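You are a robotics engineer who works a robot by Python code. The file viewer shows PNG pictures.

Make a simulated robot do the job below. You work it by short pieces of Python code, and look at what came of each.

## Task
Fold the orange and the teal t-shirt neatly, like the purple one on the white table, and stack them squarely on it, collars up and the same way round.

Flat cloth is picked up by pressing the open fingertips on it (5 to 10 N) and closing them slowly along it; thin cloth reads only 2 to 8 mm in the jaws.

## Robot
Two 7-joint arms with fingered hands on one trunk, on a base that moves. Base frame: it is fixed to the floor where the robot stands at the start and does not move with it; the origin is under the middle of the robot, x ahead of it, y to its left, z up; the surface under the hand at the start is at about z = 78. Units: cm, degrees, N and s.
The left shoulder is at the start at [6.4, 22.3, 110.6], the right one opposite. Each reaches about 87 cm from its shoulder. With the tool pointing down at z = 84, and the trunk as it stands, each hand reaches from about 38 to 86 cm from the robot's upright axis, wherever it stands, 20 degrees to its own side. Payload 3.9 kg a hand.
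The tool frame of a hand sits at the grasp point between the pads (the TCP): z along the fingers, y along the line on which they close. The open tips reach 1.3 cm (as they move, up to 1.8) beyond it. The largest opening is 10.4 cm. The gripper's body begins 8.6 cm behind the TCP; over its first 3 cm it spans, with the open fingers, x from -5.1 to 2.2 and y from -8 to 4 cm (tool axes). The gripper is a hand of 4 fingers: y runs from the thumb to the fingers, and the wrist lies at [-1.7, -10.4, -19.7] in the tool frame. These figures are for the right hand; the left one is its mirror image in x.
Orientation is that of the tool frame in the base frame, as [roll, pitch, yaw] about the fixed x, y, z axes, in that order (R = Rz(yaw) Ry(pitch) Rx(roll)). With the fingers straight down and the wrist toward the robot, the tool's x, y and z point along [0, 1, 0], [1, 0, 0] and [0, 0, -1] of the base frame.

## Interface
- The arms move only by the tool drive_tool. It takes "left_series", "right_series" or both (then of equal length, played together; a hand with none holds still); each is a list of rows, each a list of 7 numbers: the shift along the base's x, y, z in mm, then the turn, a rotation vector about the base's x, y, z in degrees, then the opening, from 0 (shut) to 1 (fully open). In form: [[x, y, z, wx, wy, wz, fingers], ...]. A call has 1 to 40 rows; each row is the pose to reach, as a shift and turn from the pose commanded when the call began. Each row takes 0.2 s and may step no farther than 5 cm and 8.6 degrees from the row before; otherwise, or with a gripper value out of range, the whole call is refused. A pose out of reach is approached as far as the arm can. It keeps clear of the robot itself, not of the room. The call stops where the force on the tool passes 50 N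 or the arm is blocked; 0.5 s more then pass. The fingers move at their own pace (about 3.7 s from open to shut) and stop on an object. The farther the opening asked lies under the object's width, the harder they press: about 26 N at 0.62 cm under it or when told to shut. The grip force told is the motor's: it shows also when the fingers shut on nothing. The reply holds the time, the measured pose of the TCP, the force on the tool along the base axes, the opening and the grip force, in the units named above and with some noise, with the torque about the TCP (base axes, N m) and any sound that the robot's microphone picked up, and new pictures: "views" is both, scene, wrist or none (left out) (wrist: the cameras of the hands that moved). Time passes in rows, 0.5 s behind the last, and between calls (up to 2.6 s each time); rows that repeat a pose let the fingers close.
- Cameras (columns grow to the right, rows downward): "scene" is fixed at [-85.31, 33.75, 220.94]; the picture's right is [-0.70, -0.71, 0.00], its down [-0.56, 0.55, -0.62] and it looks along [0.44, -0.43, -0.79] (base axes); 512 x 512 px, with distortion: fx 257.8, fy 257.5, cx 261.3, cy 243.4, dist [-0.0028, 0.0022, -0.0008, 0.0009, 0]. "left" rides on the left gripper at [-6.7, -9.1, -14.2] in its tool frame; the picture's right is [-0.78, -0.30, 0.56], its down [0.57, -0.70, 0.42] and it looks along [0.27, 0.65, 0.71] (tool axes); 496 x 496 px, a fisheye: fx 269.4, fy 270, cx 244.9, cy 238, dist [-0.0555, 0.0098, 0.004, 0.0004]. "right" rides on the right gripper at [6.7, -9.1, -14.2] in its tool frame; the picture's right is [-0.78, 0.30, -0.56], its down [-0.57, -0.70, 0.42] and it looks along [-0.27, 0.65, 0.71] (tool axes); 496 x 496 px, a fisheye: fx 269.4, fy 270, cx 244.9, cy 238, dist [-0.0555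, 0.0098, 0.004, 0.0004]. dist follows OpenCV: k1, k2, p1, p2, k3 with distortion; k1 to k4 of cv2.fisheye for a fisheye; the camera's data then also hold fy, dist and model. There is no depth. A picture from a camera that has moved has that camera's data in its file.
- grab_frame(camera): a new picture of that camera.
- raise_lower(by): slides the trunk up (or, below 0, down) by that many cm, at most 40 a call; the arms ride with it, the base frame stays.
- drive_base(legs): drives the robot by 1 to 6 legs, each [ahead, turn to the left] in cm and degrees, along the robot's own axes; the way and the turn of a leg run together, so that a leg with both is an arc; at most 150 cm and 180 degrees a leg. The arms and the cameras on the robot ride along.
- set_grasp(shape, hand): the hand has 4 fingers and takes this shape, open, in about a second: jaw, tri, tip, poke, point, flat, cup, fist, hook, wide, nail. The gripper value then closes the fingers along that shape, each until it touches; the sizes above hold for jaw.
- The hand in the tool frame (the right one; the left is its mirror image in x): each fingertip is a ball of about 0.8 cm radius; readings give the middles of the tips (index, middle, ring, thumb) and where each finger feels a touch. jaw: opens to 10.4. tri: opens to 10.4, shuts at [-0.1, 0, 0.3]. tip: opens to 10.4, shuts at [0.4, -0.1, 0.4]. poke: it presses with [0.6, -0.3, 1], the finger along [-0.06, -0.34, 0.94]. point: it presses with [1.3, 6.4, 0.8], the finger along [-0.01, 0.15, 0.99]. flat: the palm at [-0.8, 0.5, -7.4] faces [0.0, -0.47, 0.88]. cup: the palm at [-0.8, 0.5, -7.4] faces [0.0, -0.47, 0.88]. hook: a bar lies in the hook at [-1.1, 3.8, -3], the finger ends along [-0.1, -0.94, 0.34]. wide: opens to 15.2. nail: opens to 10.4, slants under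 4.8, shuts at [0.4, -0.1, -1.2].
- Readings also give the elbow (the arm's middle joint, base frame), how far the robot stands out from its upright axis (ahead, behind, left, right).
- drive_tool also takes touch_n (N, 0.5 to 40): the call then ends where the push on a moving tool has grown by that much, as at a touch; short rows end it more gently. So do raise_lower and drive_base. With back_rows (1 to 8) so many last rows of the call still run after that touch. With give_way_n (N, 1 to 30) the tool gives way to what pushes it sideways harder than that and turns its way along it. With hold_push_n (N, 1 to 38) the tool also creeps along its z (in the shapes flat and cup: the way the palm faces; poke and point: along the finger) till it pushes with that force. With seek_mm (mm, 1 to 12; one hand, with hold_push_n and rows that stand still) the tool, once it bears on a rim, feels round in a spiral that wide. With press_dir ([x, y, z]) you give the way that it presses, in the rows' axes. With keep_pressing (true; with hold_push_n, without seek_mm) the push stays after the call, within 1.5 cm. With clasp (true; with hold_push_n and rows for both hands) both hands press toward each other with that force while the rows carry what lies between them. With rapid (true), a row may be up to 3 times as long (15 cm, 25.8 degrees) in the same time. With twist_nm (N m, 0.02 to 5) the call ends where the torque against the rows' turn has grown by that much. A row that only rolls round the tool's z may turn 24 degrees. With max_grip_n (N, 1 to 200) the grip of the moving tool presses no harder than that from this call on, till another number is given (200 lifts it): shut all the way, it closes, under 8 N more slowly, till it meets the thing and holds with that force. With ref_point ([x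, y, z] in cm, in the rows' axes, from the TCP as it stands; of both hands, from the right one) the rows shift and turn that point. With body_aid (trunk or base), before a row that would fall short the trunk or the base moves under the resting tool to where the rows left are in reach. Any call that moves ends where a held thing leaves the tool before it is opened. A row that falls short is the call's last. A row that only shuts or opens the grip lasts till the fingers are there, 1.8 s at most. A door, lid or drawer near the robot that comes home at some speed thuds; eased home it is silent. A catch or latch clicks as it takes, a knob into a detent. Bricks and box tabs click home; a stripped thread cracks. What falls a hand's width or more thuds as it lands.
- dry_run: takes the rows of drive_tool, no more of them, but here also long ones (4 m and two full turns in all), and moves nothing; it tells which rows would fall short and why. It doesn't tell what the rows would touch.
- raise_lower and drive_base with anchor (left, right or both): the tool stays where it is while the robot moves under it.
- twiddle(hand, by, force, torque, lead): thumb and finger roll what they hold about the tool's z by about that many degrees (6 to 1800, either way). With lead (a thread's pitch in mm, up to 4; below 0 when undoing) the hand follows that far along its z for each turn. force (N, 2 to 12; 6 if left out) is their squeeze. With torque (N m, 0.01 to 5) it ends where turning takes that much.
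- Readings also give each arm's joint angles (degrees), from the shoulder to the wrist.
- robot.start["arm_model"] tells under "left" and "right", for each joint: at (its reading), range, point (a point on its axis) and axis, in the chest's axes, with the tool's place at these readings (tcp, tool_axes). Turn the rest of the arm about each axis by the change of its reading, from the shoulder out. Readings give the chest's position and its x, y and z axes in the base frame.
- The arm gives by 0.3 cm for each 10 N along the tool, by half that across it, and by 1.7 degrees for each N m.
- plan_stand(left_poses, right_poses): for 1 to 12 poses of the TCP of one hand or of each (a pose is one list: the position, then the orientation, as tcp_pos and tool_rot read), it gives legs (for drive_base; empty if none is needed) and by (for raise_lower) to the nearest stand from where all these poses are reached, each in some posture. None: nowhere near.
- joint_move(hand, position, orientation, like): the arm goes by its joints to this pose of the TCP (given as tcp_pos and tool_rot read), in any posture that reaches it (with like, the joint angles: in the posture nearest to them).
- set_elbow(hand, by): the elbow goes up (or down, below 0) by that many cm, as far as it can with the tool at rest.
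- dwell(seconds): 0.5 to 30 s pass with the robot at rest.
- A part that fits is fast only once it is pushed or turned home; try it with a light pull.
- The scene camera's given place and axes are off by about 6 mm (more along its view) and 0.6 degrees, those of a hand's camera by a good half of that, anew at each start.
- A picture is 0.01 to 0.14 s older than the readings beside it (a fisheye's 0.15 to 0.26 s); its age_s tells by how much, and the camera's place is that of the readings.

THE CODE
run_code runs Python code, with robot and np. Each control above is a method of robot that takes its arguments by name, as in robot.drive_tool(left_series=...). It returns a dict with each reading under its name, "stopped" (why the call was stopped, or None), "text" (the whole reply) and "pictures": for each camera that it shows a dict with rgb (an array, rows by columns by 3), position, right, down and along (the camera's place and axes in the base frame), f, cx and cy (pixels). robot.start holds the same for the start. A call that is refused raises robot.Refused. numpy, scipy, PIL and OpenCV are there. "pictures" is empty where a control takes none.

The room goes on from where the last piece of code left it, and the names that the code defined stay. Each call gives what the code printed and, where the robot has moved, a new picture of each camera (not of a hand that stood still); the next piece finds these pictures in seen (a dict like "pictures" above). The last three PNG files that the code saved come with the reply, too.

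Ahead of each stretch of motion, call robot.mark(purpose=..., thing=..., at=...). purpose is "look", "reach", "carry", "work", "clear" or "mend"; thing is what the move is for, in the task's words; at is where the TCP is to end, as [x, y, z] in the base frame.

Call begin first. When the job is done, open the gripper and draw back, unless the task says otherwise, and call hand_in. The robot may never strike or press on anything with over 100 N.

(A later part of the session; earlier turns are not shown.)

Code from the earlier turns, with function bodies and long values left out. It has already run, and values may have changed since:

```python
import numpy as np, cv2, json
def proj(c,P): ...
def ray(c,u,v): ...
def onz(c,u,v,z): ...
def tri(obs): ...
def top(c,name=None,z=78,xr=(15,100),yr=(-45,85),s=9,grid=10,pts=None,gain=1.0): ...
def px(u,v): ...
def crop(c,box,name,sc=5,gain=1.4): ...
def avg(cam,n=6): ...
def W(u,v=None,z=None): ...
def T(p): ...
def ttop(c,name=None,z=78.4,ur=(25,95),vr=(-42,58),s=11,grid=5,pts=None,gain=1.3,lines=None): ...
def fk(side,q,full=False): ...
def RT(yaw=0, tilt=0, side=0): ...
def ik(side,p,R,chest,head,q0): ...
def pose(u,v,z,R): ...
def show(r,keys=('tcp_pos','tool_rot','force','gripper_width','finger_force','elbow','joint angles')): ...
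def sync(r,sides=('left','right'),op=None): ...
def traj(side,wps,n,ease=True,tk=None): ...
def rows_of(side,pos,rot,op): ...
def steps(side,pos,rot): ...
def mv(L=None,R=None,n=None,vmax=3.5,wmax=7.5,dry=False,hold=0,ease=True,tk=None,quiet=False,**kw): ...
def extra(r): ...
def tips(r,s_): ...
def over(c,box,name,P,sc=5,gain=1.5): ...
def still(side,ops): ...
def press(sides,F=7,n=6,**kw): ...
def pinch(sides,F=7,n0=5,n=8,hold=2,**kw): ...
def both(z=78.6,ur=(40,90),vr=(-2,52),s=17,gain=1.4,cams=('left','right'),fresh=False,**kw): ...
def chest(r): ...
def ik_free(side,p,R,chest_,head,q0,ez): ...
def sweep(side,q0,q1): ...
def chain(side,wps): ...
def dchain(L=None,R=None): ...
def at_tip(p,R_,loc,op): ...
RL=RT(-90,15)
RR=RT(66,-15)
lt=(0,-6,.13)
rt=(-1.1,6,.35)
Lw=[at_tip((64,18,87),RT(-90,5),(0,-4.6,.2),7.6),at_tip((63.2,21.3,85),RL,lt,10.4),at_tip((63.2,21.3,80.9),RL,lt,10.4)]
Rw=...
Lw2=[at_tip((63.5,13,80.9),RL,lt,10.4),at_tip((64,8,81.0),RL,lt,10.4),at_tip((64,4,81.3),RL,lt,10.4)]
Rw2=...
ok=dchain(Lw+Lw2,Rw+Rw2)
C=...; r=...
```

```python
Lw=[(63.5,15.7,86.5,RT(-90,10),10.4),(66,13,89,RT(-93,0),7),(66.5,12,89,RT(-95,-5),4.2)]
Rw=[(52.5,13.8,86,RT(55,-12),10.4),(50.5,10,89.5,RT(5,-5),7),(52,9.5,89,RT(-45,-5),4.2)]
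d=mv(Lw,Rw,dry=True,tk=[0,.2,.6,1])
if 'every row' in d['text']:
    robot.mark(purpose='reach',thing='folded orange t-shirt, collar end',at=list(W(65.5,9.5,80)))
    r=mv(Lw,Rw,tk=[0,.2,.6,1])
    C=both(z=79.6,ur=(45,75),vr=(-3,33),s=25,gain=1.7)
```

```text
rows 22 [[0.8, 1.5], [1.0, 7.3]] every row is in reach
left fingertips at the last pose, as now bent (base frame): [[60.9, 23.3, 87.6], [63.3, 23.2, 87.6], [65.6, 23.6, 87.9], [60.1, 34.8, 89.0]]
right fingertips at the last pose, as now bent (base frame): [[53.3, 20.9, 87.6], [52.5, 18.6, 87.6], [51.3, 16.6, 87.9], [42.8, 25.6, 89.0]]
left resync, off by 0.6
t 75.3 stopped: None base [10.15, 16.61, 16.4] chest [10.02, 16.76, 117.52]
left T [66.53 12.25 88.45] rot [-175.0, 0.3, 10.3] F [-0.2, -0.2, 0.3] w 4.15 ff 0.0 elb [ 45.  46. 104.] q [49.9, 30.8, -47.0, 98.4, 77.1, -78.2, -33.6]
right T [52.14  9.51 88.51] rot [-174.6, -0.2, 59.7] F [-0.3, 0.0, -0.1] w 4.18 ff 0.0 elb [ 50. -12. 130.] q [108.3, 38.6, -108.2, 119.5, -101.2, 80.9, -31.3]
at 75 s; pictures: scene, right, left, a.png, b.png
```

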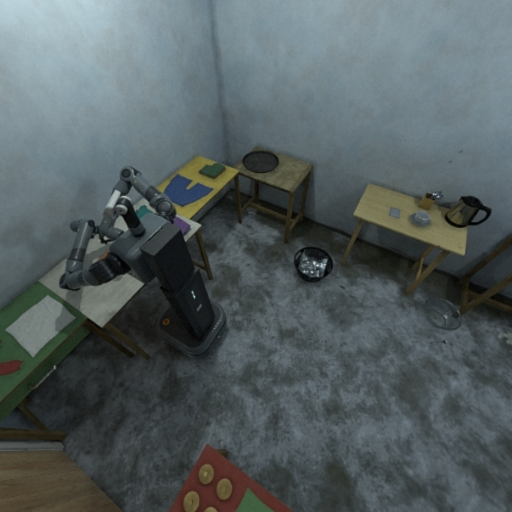

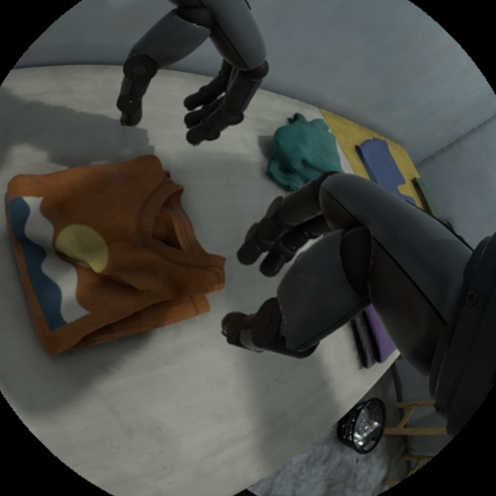

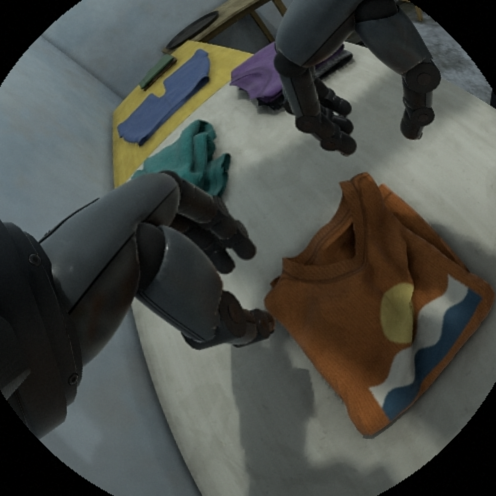

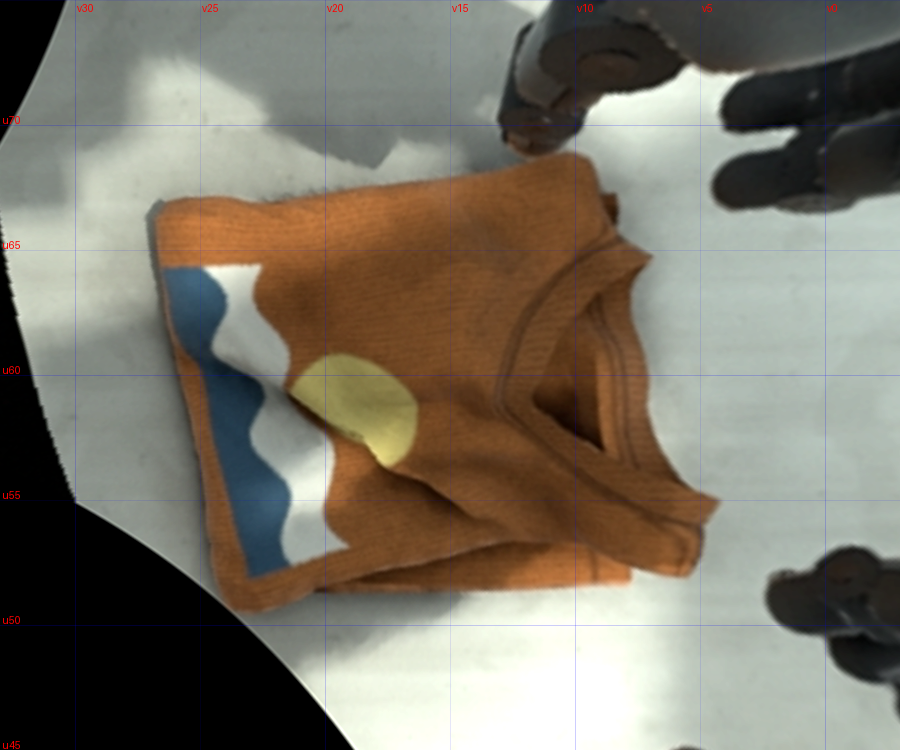

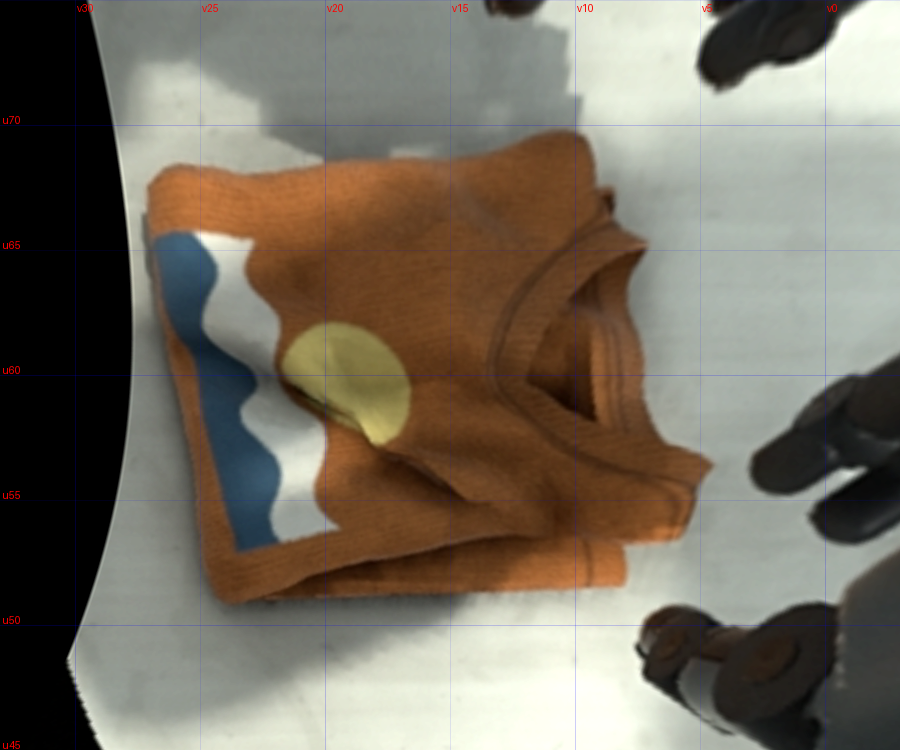

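```python
robot.mark(purpose='mend',thing='orange t-shirt, far shoulder',at=list(W(66,9.5,81)))
RL=RT(-92,-18)
def fl(op): return (0.1,op/2+0.8,.35)
Lw=[at_tip((66.2,6,83.5),RL,fl(4.2),4.2),at_tip((66.2,6.3,80.5),RL,fl(4.2),4.2),at_tip((66.2,8.6,80.45),RL,fl(4.2),4.2)]
print([np.round(w[:3],1) for w in Lw])
Rw=[(50.5,8,89.5),(49.5,7,90),(49.5,7,90)]
d=mv(Lw,Rw,n=9,dry=True,tk=[0,.45,.75,1])
if 'every row' in d['text']:
    r=mv(Lw,Rw,n=9,tk=[0,.45,.75,1]);extra(r)
    C={k:avg(k,3) for k in('left','right')}
    over(C['left'],(190,200,400,400),'a.png',list(tips(r,'left')),4.5,2.2)
    u,v=proj(C['right'],W(66,10,80)).astype(int);over(C['right'],(u-70,v-60,u+70,v+70),'b.png',list(tips(r,'left')),7,2.2)
```

```text
[array([66.2,  8.7, 84.7]), array([66.2,  9. , 81.7]), array([66.2, 11.3, 81.7])]
rows 9 [[1.6, 4.0], [0.8, 0.0]] every row is in reach
left fingertips at the last pose, as now bent (base frame): [[60.8, 25.1, 80.5], [62.7, 25.5, 80.5], [64.8, 25.9, 80.7], [60.4, 30.7, 82.4]]
right fingertips at the last pose, as now bent (base frame): [[49.0, 18.9, 88.9], [48.1, 17.1, 88.9], [47.1, 15.3, 89.2], [43.7, 21.0, 89.5]]
t 77.3 stopped: None base [10.15, 16.61, 16.4] chest [10.01, 16.76, 117.52]
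left T [66.2  11.22 81.78] rot [-161.8, 0.0, 12.9] F [0.3, -0.3, 0.1] w 4.15 ff 0.0 elb [ 46.  42. 103.] q [52.9, 24.5, -58.6, 90.7, 66.1, -78.4, -27.1]
right T [49.63  7.02 89.54] rot [-174.5, -0.2, 59.8] F [-0.3, 0.0, 0.1] w 4.23 ff 0.0 elb [ 50. -14. 131.] q [109.8, 43.3, -108.9, 127.2, -101.8, 81.5, -28.5]
   left_force: [0.3, -0.3, 0.1]
   left_moment: [0.02, 0.04, -0.01]
   left_fingertips: [[-0.88, 2.92, 0.42], [1.07, 2.98, 0.48], [3.24, 2.88, 0.07], [0.03, -2.99, 0.31]]
   right_force: [-0.3, 0.0, 0.1]
   right_moment: [0.0, -0.04, 0.01]
   right_fingertips: [[0.88, 2.8, 0.38], [-1.03, 2.93, 0.47], [-3.19, 3.03, 0.11], [-0.02, -2.94, 0.28]]
   left joints allow a turn about the tool's z of: [70.0, -50.0]
   right joints allow a turn about the tool's z of: [30.0, -200.0]
at 77 s; pictures: scene, right, left, a.png, b.png
```

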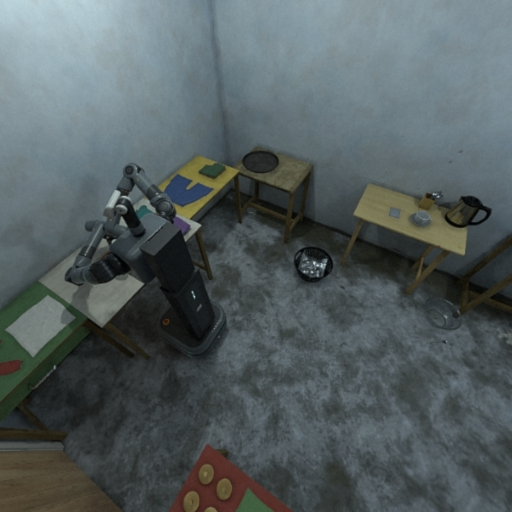

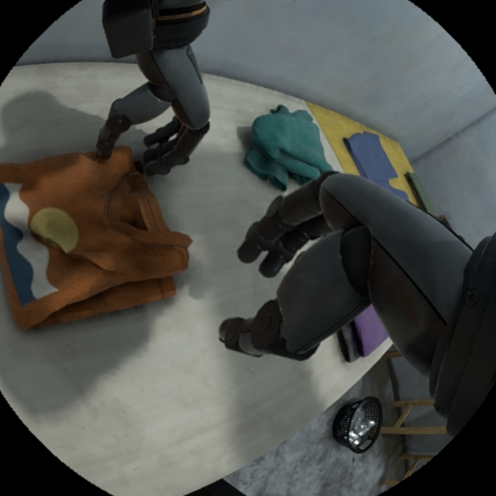

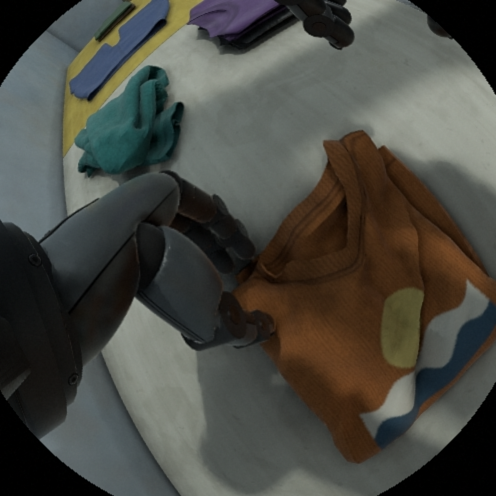

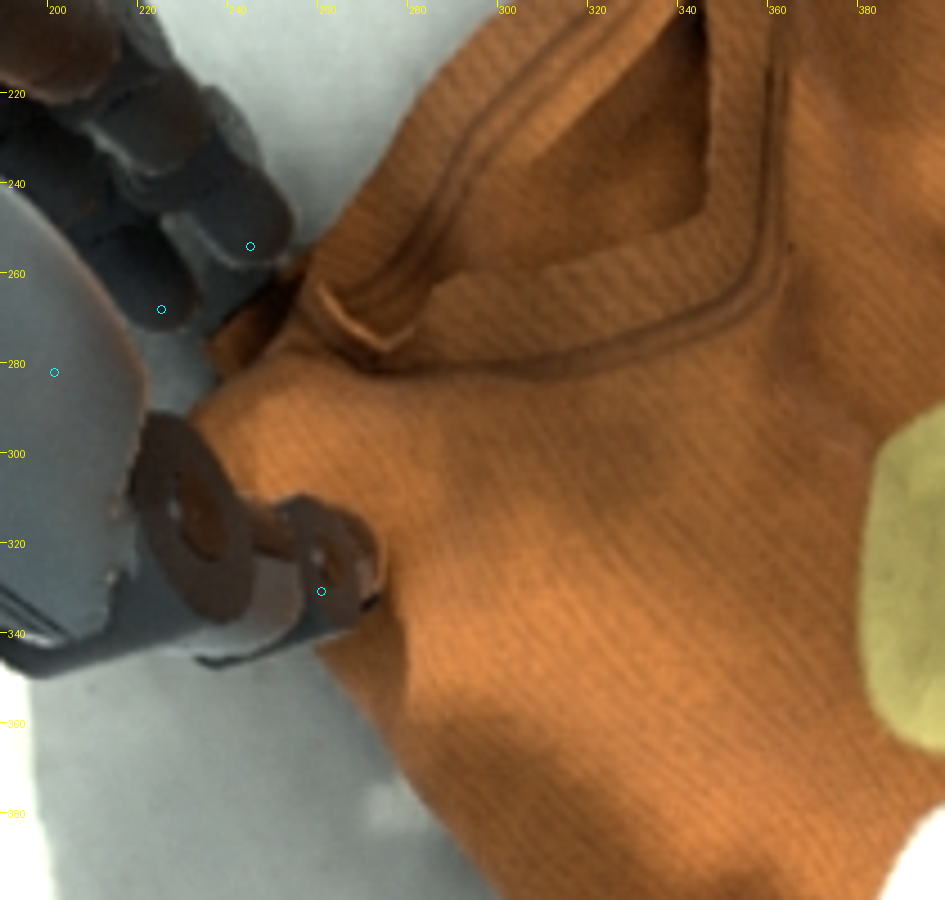

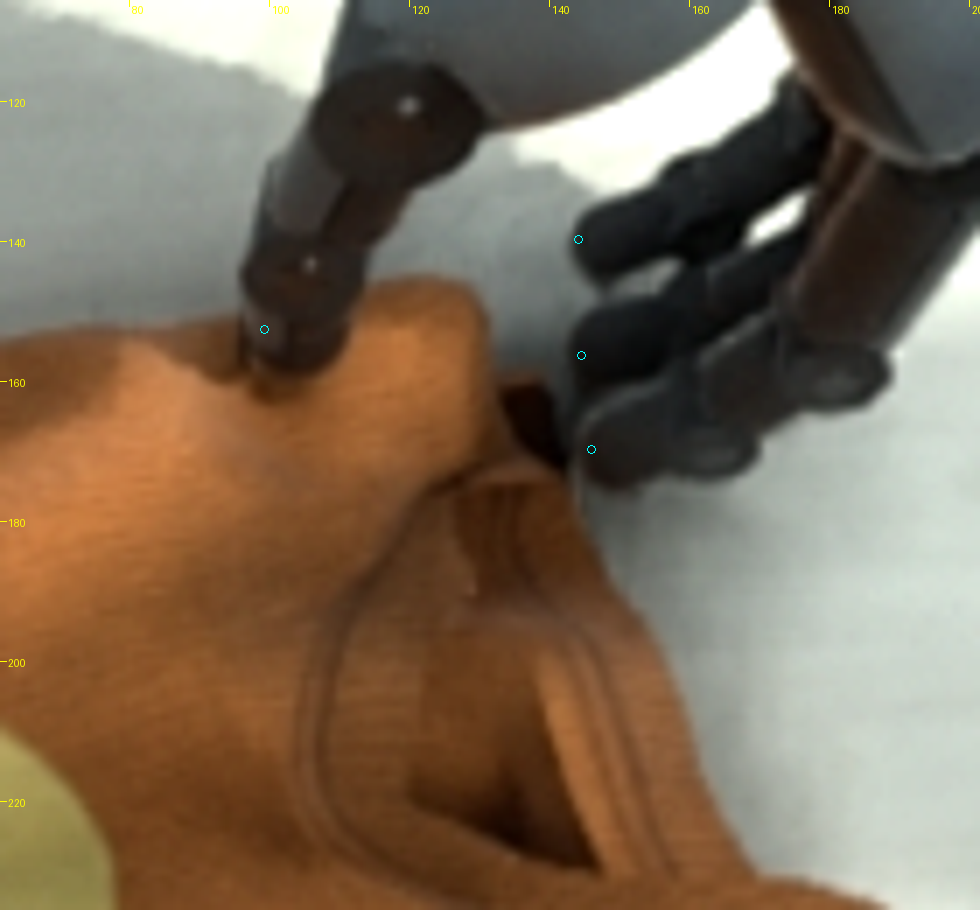

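```python
r=mv([(66.2,11.6,81.2,None,2.6),(66.2,11.6,81.0,None,0)],None,n=10,hold=2,ease=False,tk=[0,.4,1]);extra(r)
C={k:avg(k,3) for k in('left','right')}
over(C['left'],(190,200,400,400),'a.png',list(tips(r,'left')),4.5,2.2)
u,v=proj(C['right'],W(66,10,80)).astype(int);over(C['right'],(u-70,v-60,u+70,v+70),'b.png',list(tips(r,'left')),7,2.2)
```

```text
t 80.4 stopped: None base [10.15, 16.61, 16.4] chest [10.03, 16.74, 117.52]
left T [66.17 11.51 81.04] rot [-161.8, 0.1, 12.8] F [0.1, -0.3, 0.7] w 0.52 ff 25.9 elb [ 46.  43. 103.] q [52.3, 24.6, -58.9, 90.4, 65.9, -77.8, -27.7]
right T [49.64  7.   89.53] rot [-174.5, -0.2, 59.8] F [-0.2, 0.1, 0.1] w 4.23 ff 0.1 elb [ 50. -14. 131.] q [109.8, 43.3, -108.9, 127.2, -101.8, 81.5, -28.5]
   left_force: [0.1, -0.3, 0.7]
   left_mean force: [0.18, -0.18, 0.57]
   left_moment: [0.03, 0.02, -0.02]
   left_fingertips: [[-0.82, 0.92, 0.32], [1.09, 0.98, 0.18], [2.99, 0.69, 0.13], [0.12, 0.52, -0.2]]
   right_force: [-0.2, 0.1, 0.1]
   right_mean force: [-0.16, 0.03, 0.08]
   right_moment: [0.0, -0.02, 0.01]
   right_fingertips: [[0.88, 2.8, 0.38], [-1.03, 2.93, 0.47], [-3.19, 3.03, 0.11], [-0.02, -2.94, 0.28]]
   left joints allow a turn about the tool's z of: [70.0, -50.0]
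at 81 s; pictures: scene, left, a.png, b.png
```

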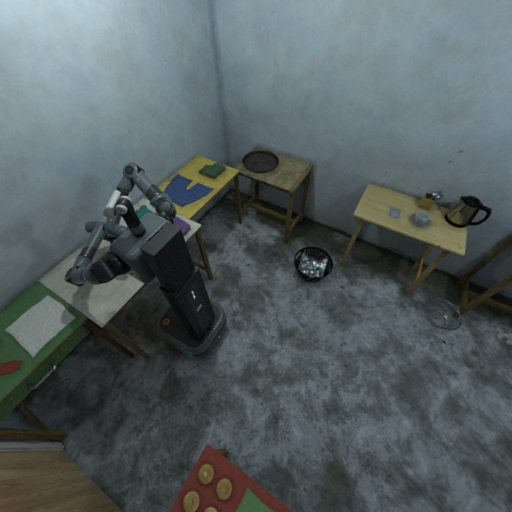

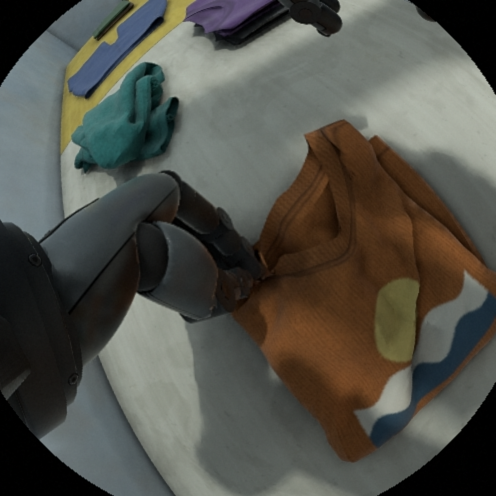

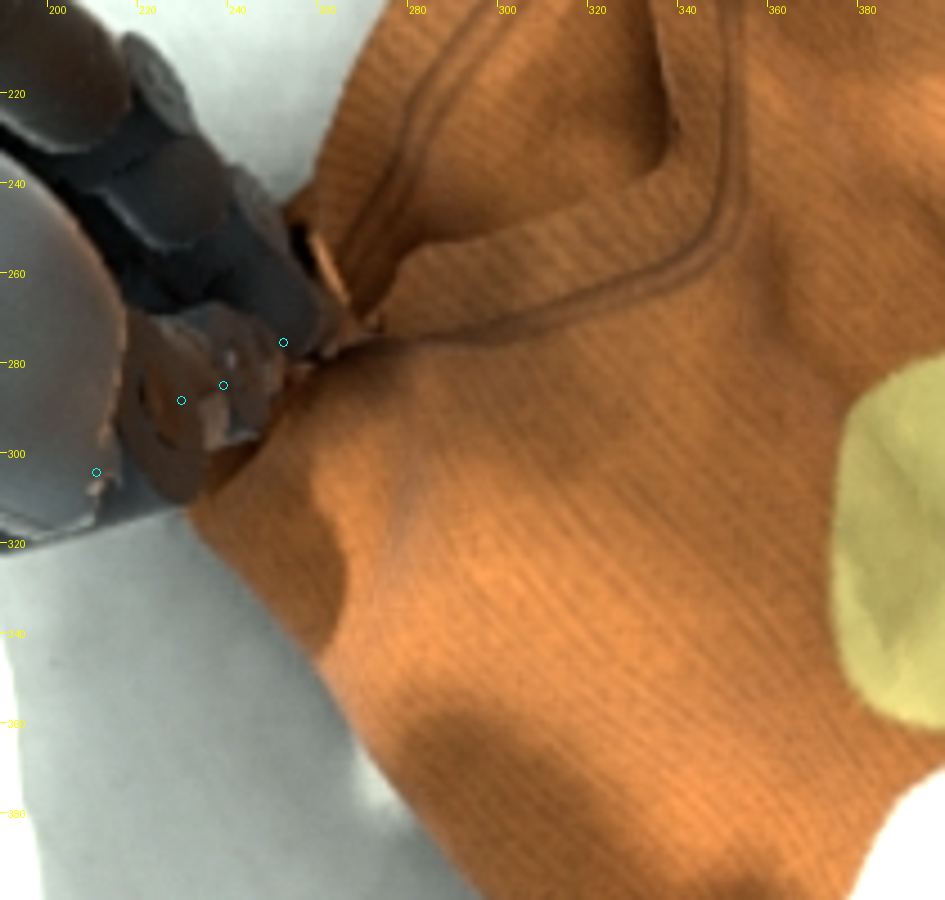

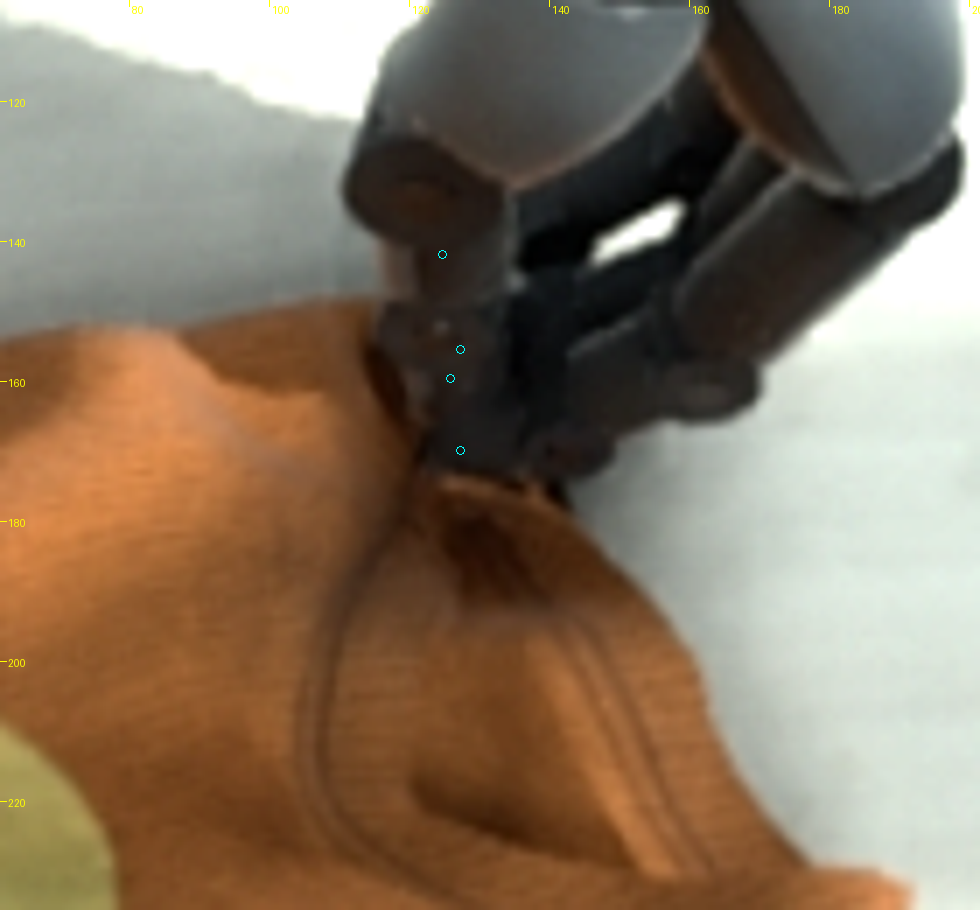

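```python
r=mv([(66,10.5,82.8),(65.4,7.8,83.2)],None,n=6);extra(r)
C=both(z=79.6,ur=(45,75),vr=(-3,33),s=25,gain=1.7,pts=list(T(tips(r,'left'))))
```

```text
left resync, off by 2.26
t 81.6 stopped: stopped in row 4 (left hand): the held thing left the tool; the commanded pose is now the measured one base [10.15, 16.61, 16.4] chest [10.04, 16.71, 117.52]
left T [65.87 10.   83.03] rot [-161.7, 0.1, 12.8] F [0.2, -0.2, 0.1] w 0.0 ff 0.1 elb [ 46.  42. 104.] q [54.1, 23.4, -58.3, 91.2, 66.2, -79.7, -25.4]
right T [49.64  6.98 89.52] rot [-174.5, -0.2, 59.8] F [-0.1, 0.0, 0.1] w 4.23 ff 0.0 elb [ 50. -14. 131.] q [109.8, 43.3, -108.9, 127.2, -101.8, 81.5, -28.5]
   left_force: [0.2, -0.2, 0.1]
   left_moment: [0.01, 0.04, -0.03]
   left_fingertips: [[-0.76, 1.0, 0.44], [1.14, 0.72, 0.37], [3.03, 0.31, 0.16], [-0.05, -0.24, 0.23]]
   right_force: [-0.1, 0.0, 0.1]
   right_moment: [0.01, -0.01, 0.01]
   right_fingertips: [[0.88, 2.8, 0.38], [-1.03, 2.93, 0.47], [-3.19, 3.03, 0.11], [-0.02, -2.94, 0.28]]
   left joints allow a turn about the tool's z of: [70.0, -50.0]
   stopped in row 4 (left hand): the held thing left the tool; the commanded pose is now the measured one
at 82 s; pictures: scene, left, a.png, b.png
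```

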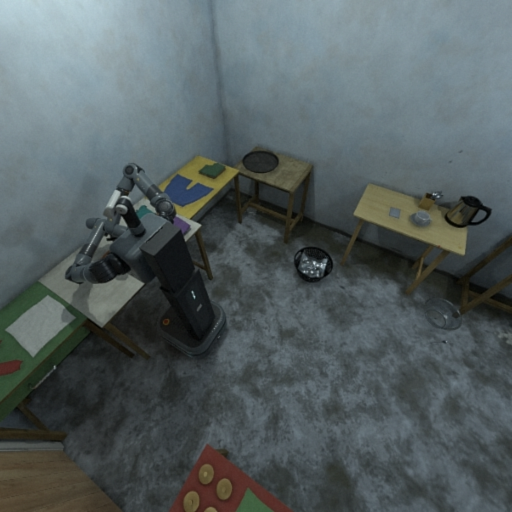

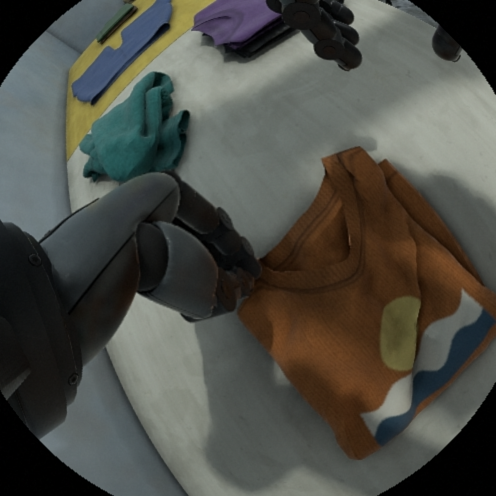

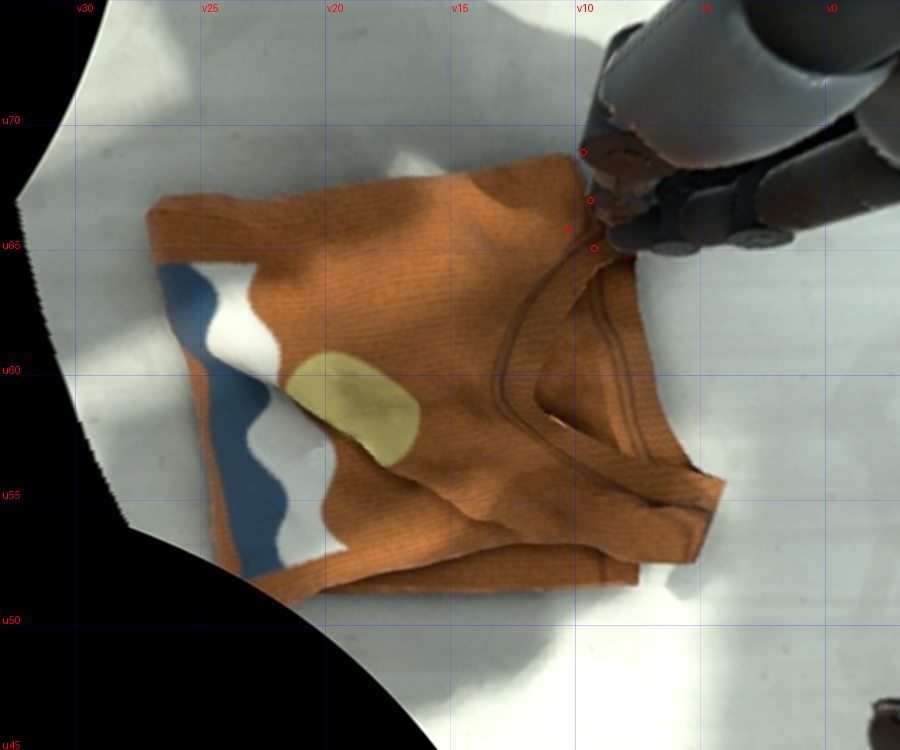

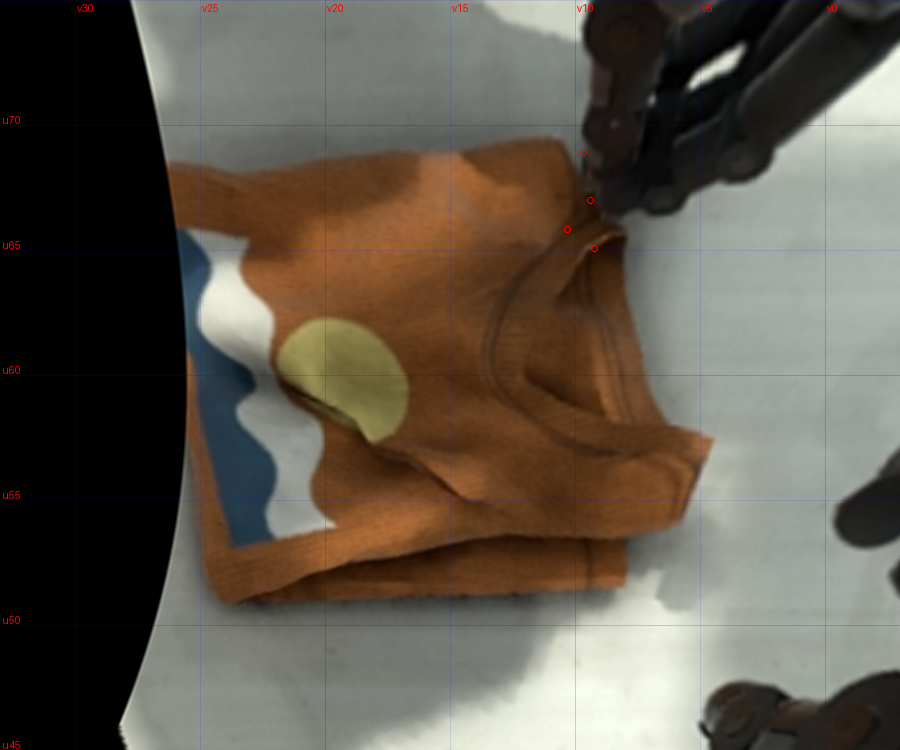

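```python
r=mv([(66.2,12,84,RT(-92,-8),3.2),(66.4,13.2,83,RT(-92,0),3.2),(66.4,13.2,81.4,RT(-92,0),3.2)],None,n=9,quiet=True,tk=[0,.45,.7,1])
r=pinch(('left',),2.5,n0=6,n=8);show(r);extra(r)
C=both(z=79.6,ur=(45,75),vr=(-3,33),s=25,gain=1.7,pts=list(T(tips(r,'left'))))
u,v=proj(C['right'],W(66,12,80)).astype(int);over(C['right'],(u-70,v-60,u+70,v+70),'c.png',list(tips(r,'left')),7,2.2)
```

```text
t 90.7 stopped: None base [10.15, 16.61, 16.4] chest [10.01, 16.73, 117.52]
left T [66.34 13.21 80.09] rot [179.9, -0.1, 12.9] F [0.0, -0.7, 1.8] w 0.29 ff 26.3 elb [ 42.  47. 100.] q [41.2, 30.8, -49.0, 94.5, 74.7, -67.6, -41.1]
right T [49.62  7.01 89.54] rot [-174.5, -0.2, 59.8] F [-0.2, 0.1, 0.1] w 4.23 ff 0.1 elb [ 50. -14. 131.] q [109.8, 43.3, -108.9, 127.2, -101.8, 81.5, -28.5]
   left_force: [0.0, -0.7, 1.8]
   left_mean force: [0.08, -0.41, 1.32]
   left_moment: [0.03, -0.01, 0.0]
   left_fingertips: [[-0.69, 0.82, 0.34], [1.19, 0.72, 0.13], [3.03, 0.57, -0.02], [0.05, 0.38, -0.11]]
   right_force: [-0.2, 0.1, 0.1]
   right_mean force: [-0.18, 0.08, 0.11]
   right_moment: [0.0, -0.02, 0.01]
   right_fingertips: [[0.88, 2.8, 0.38], [-1.03, 2.93, 0.47], [-3.19, 3.03, 0.11], [-0.02, -2.94, 0.28]]
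   left joints allow a turn about the tool's z of: [140.0, -80.0]
at 91 s; pictures: scene, left, a.png, b.png, c.png
```

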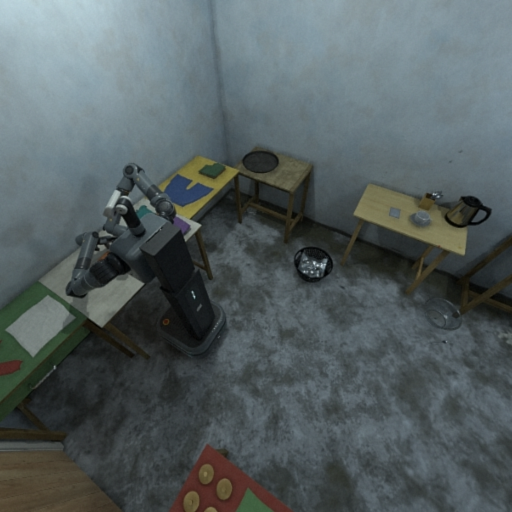

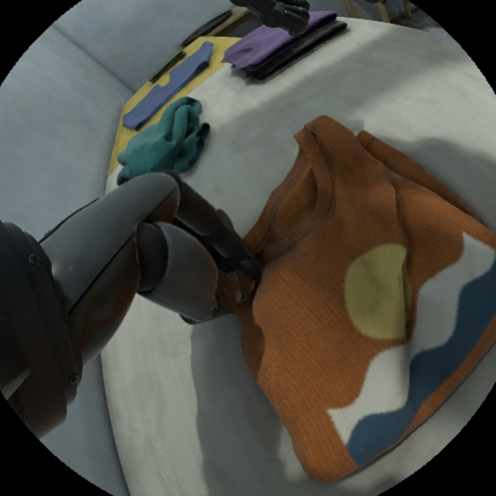

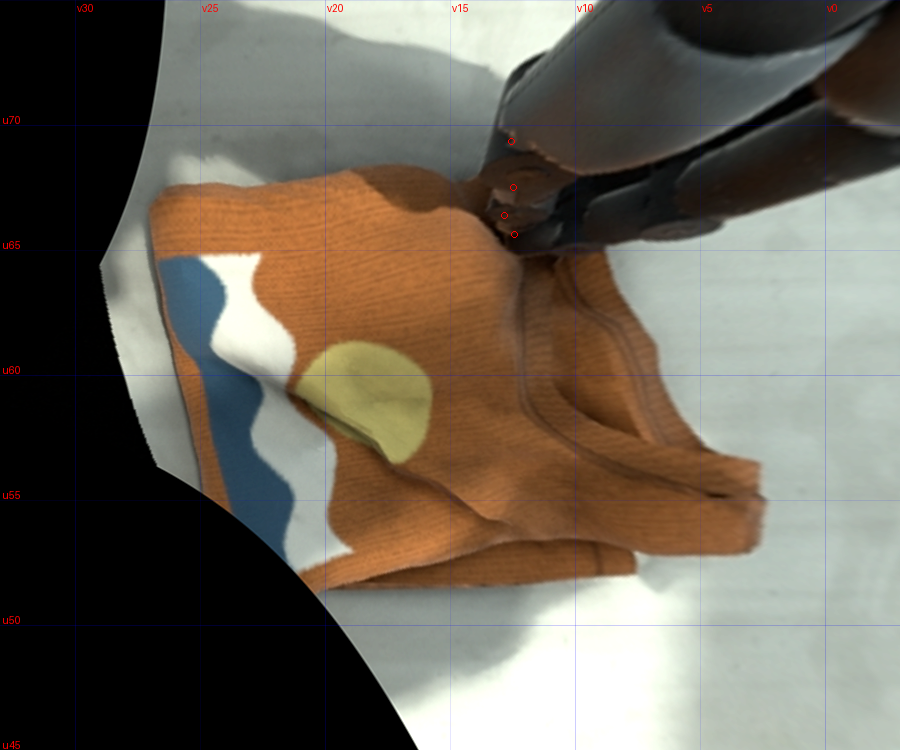

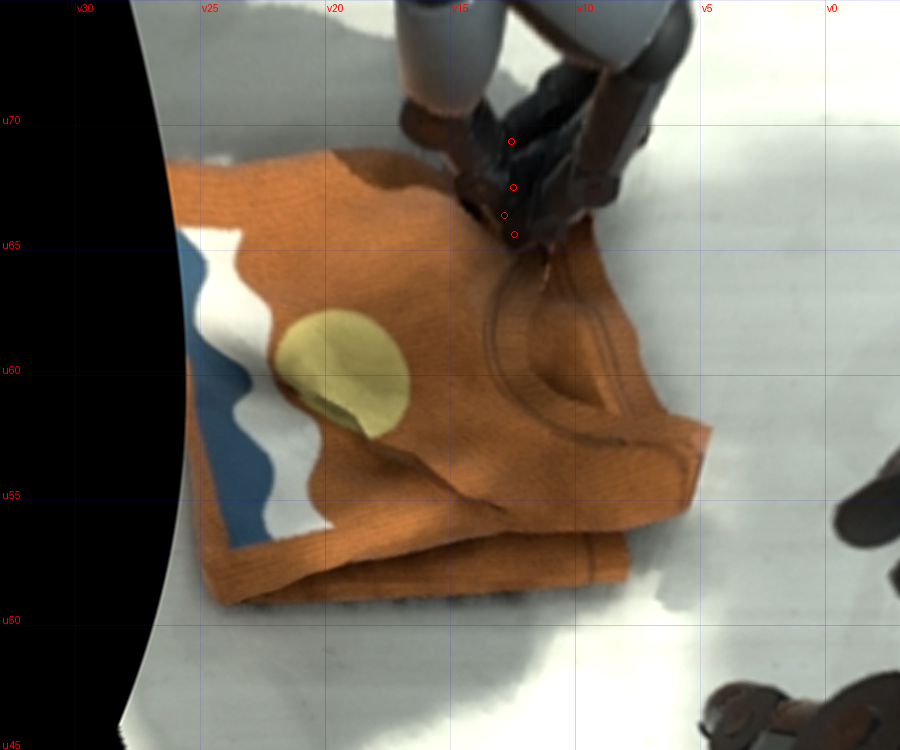

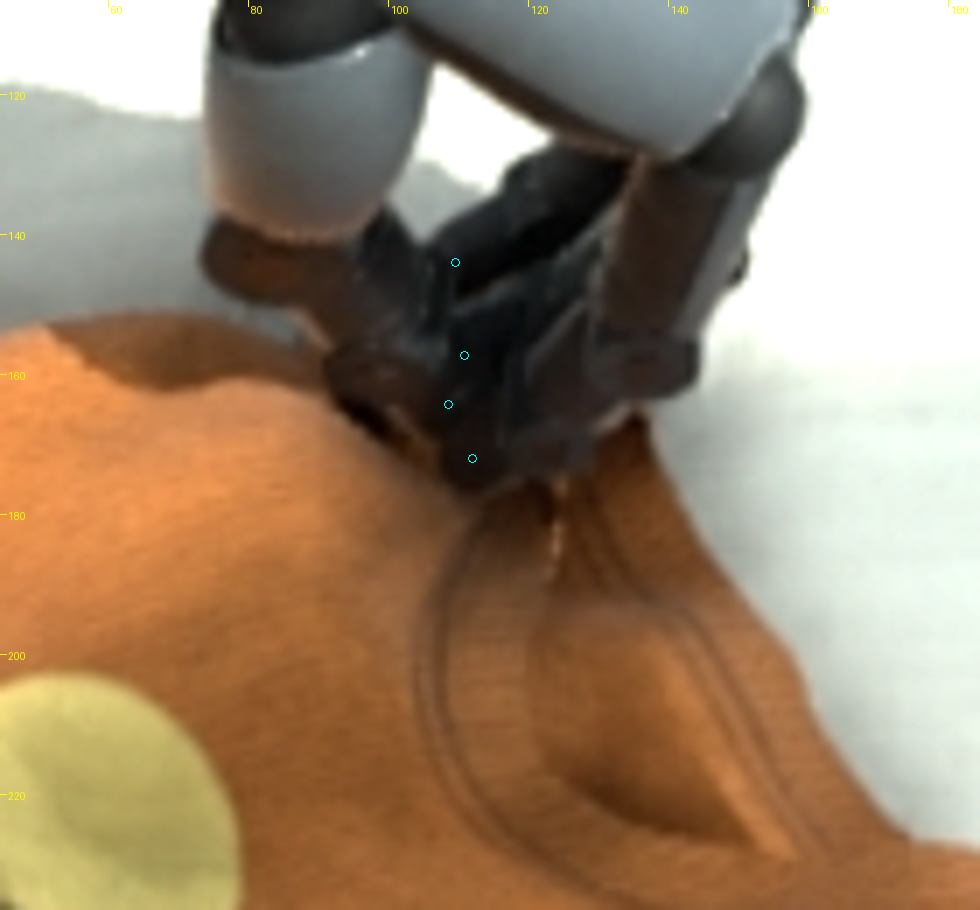

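```python
r=mv([(66.2,12.4,82.2),(65.5,8.8,83)],None,n=7);extra(r)
C=both(z=79.6,ur=(45,75),vr=(-3,33),s=25,gain=1.7,pts=list(T(tips(r,'left'))))
u,v=proj(C['right'],W(66,10,80)).astype(int);over(C['right'],(u-70,v-60,u+70,v+70),'c.png',list(tips(r,'left')),7,2.2)
```

```text
left resync, off by 4.03
t 91.6 stopped: stopped in row 4 (left hand): the held thing left the tool; the commanded pose is now the measured one base [10.15, 16.61, 16.4] chest [10.03, 16.73, 117.52]
left T [66.27 12.6  81.91] rot [179.9, -0.1, 12.9] F [0.1, 0.1, 0.0] w 0.0 ff 0.1 elb [ 42.  47. 100.] q [42.3, 30.8, -48.4, 96.1, 74.8, -69.0, -38.9]
right T [49.64  7.   89.53] rot [-174.5, -0.2, 59.8] F [-0.2, 0.0, 0.1] w 4.23 ff 0.1 elb [ 50. -14. 131.] q [109.8, 43.3, -108.9, 127.2, -101.8, 81.5, -28.5]
   left_force: [0.1, 0.1, 0.0]
   left_moment: [-0.02, 0.01, 0.0]
   left_fingertips: [[-0.77, 0.93, 0.37], [1.09, 0.72, 0.36], [3.01, 0.25, 0.02], [-0.04, -0.22, 0.13]]
   right_force: [-0.2, 0.0, 0.1]
   right_moment: [0.01, -0.02, 0.01]
   right_fingertips: [[0.88, 2.8, 0.38], [-1.03, 2.93, 0.47], [-3.19, 3.03, 0.11], [-0.02, -2.94, 0.28]]
   left joints allow a turn about the tool's z of: [150.0, -80.0]
   stopped in row 4 (left hand): the held thing left the tool; the commanded pose is now the measured one
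at 92 s; pictures: scene, left, a.png, b.png, c.png
```

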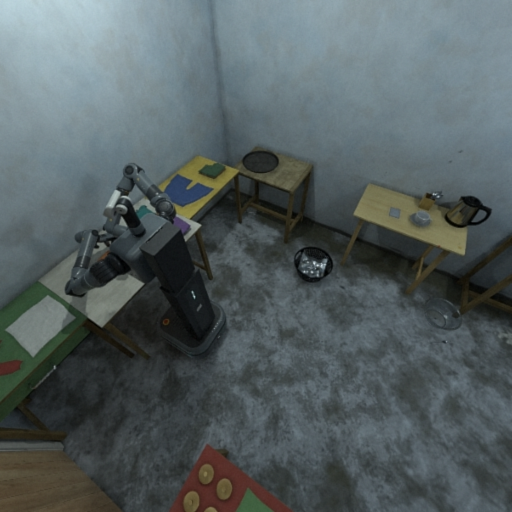

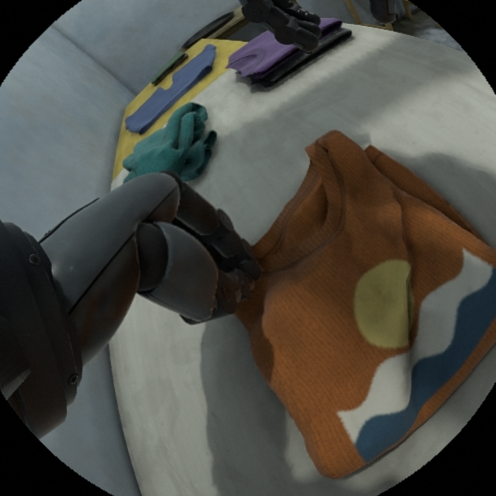

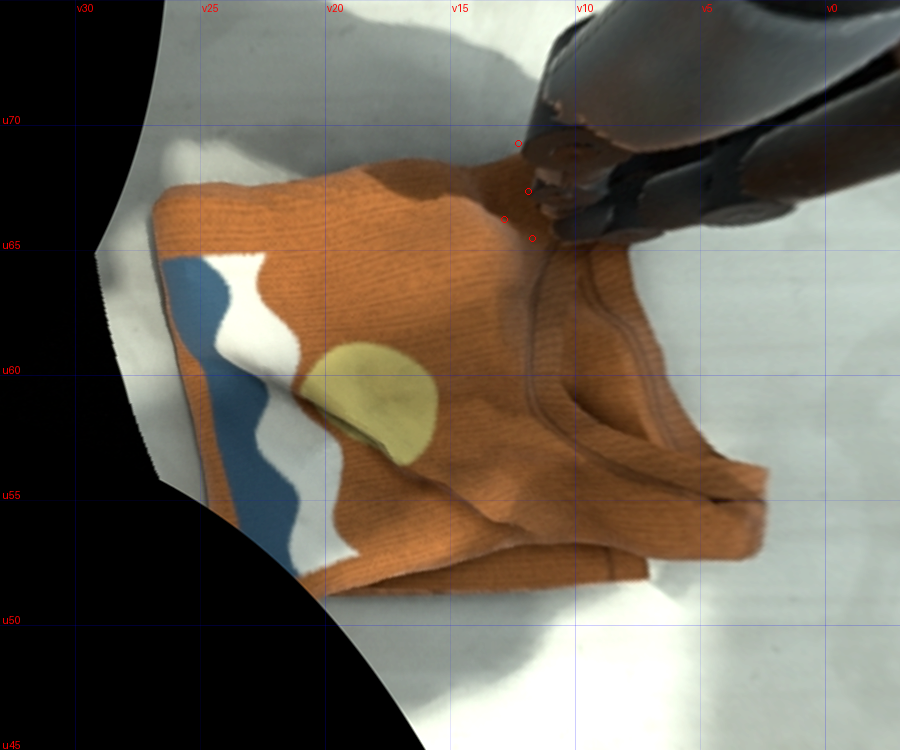

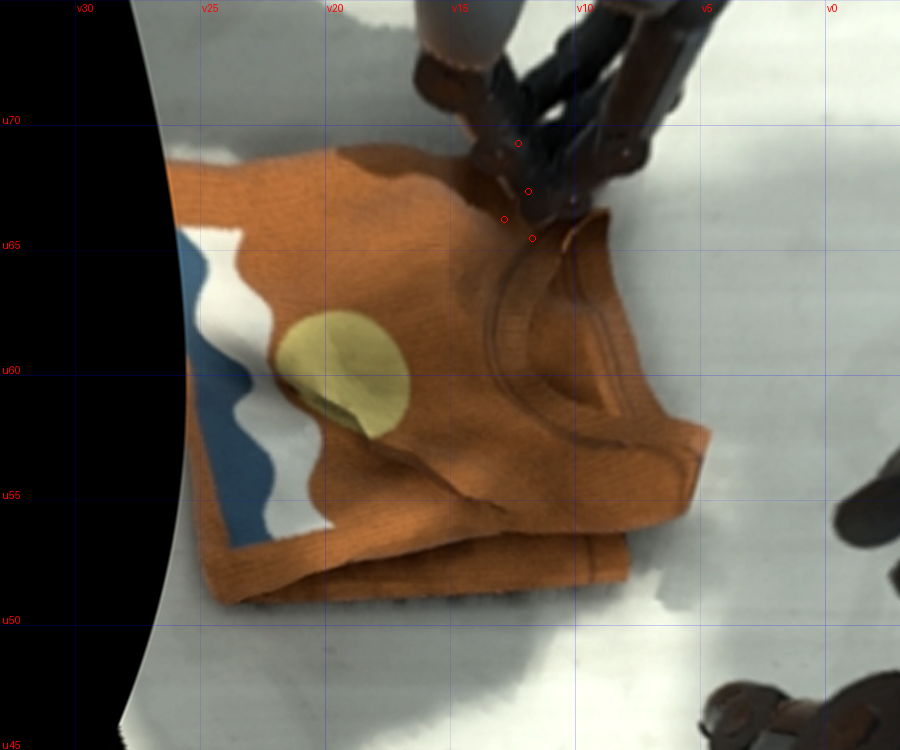

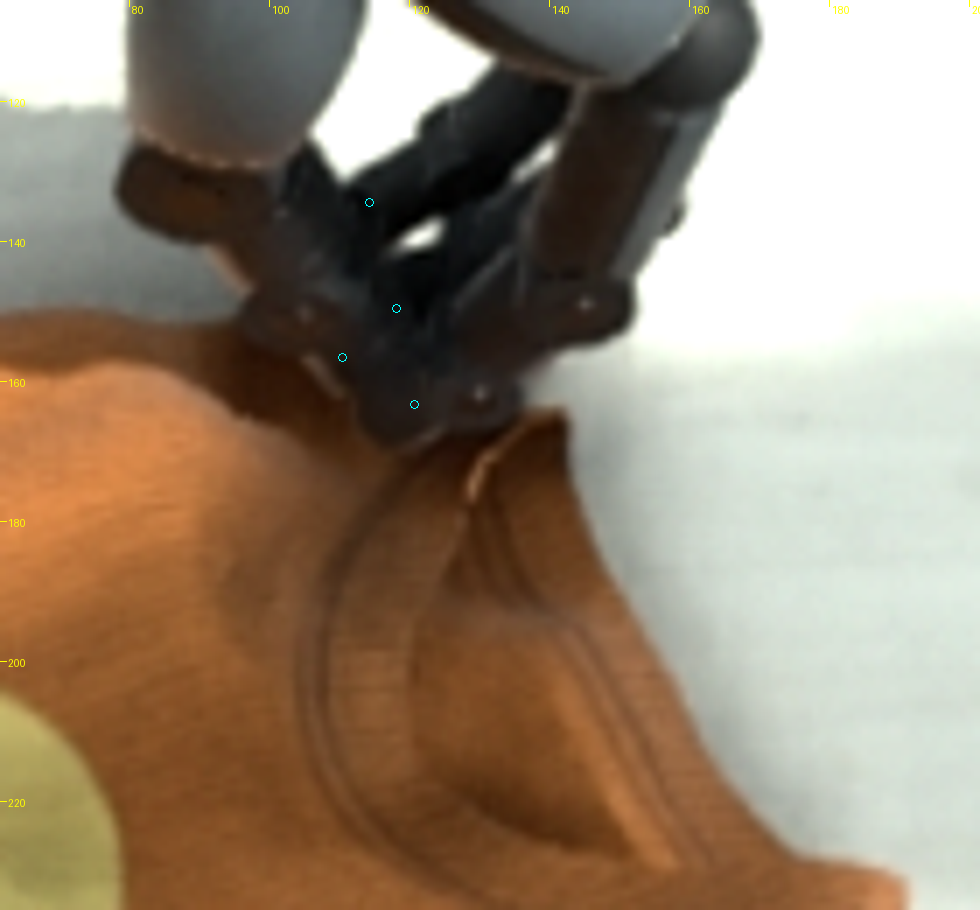

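```python
r=mv([(66.0,12.2,84.5,RT(-92,0),3),(65.6,11.8,85,RT(-92,0),5.4)],None,n=8)
C=both(z=79.2,ur=(45,75),vr=(-3,33),s=25,gain=1.9,pts=list(T(tips(r,'left'))))
u,v=proj(C['right'],W(66,10,80)).astype(int);over(C['right'],(u-70,v-60,u+70,v+70),'c.png',list(tips(r,'left')),7,2.4)
```

```text
t 94.0 stopped: None base [10.15, 16.61, 16.4] chest [10.02, 16.74, 117.52]
left T [65.64 11.8  84.96] rot [179.9, -0.1, 12.9] F [0.0, 0.2, 0.3] w 5.19 ff 0.1 elb [ 43.  47. 101.] q [43.7, 31.5, -47.3, 100.0, 75.0, -71.3, -34.8]
right T [49.64  7.01 89.53] rot [-174.5, -0.2, 59.8] F [-0.2, 0.1, 0.1] w 4.23 ff 0.1 elb [ 50. -14. 131.] q [109.8, 43.3, -108.9, 127.2, -101.8, 81.5, -28.5]
at 94 s; pictures: scene, left, a.png, b.png, c.png
```

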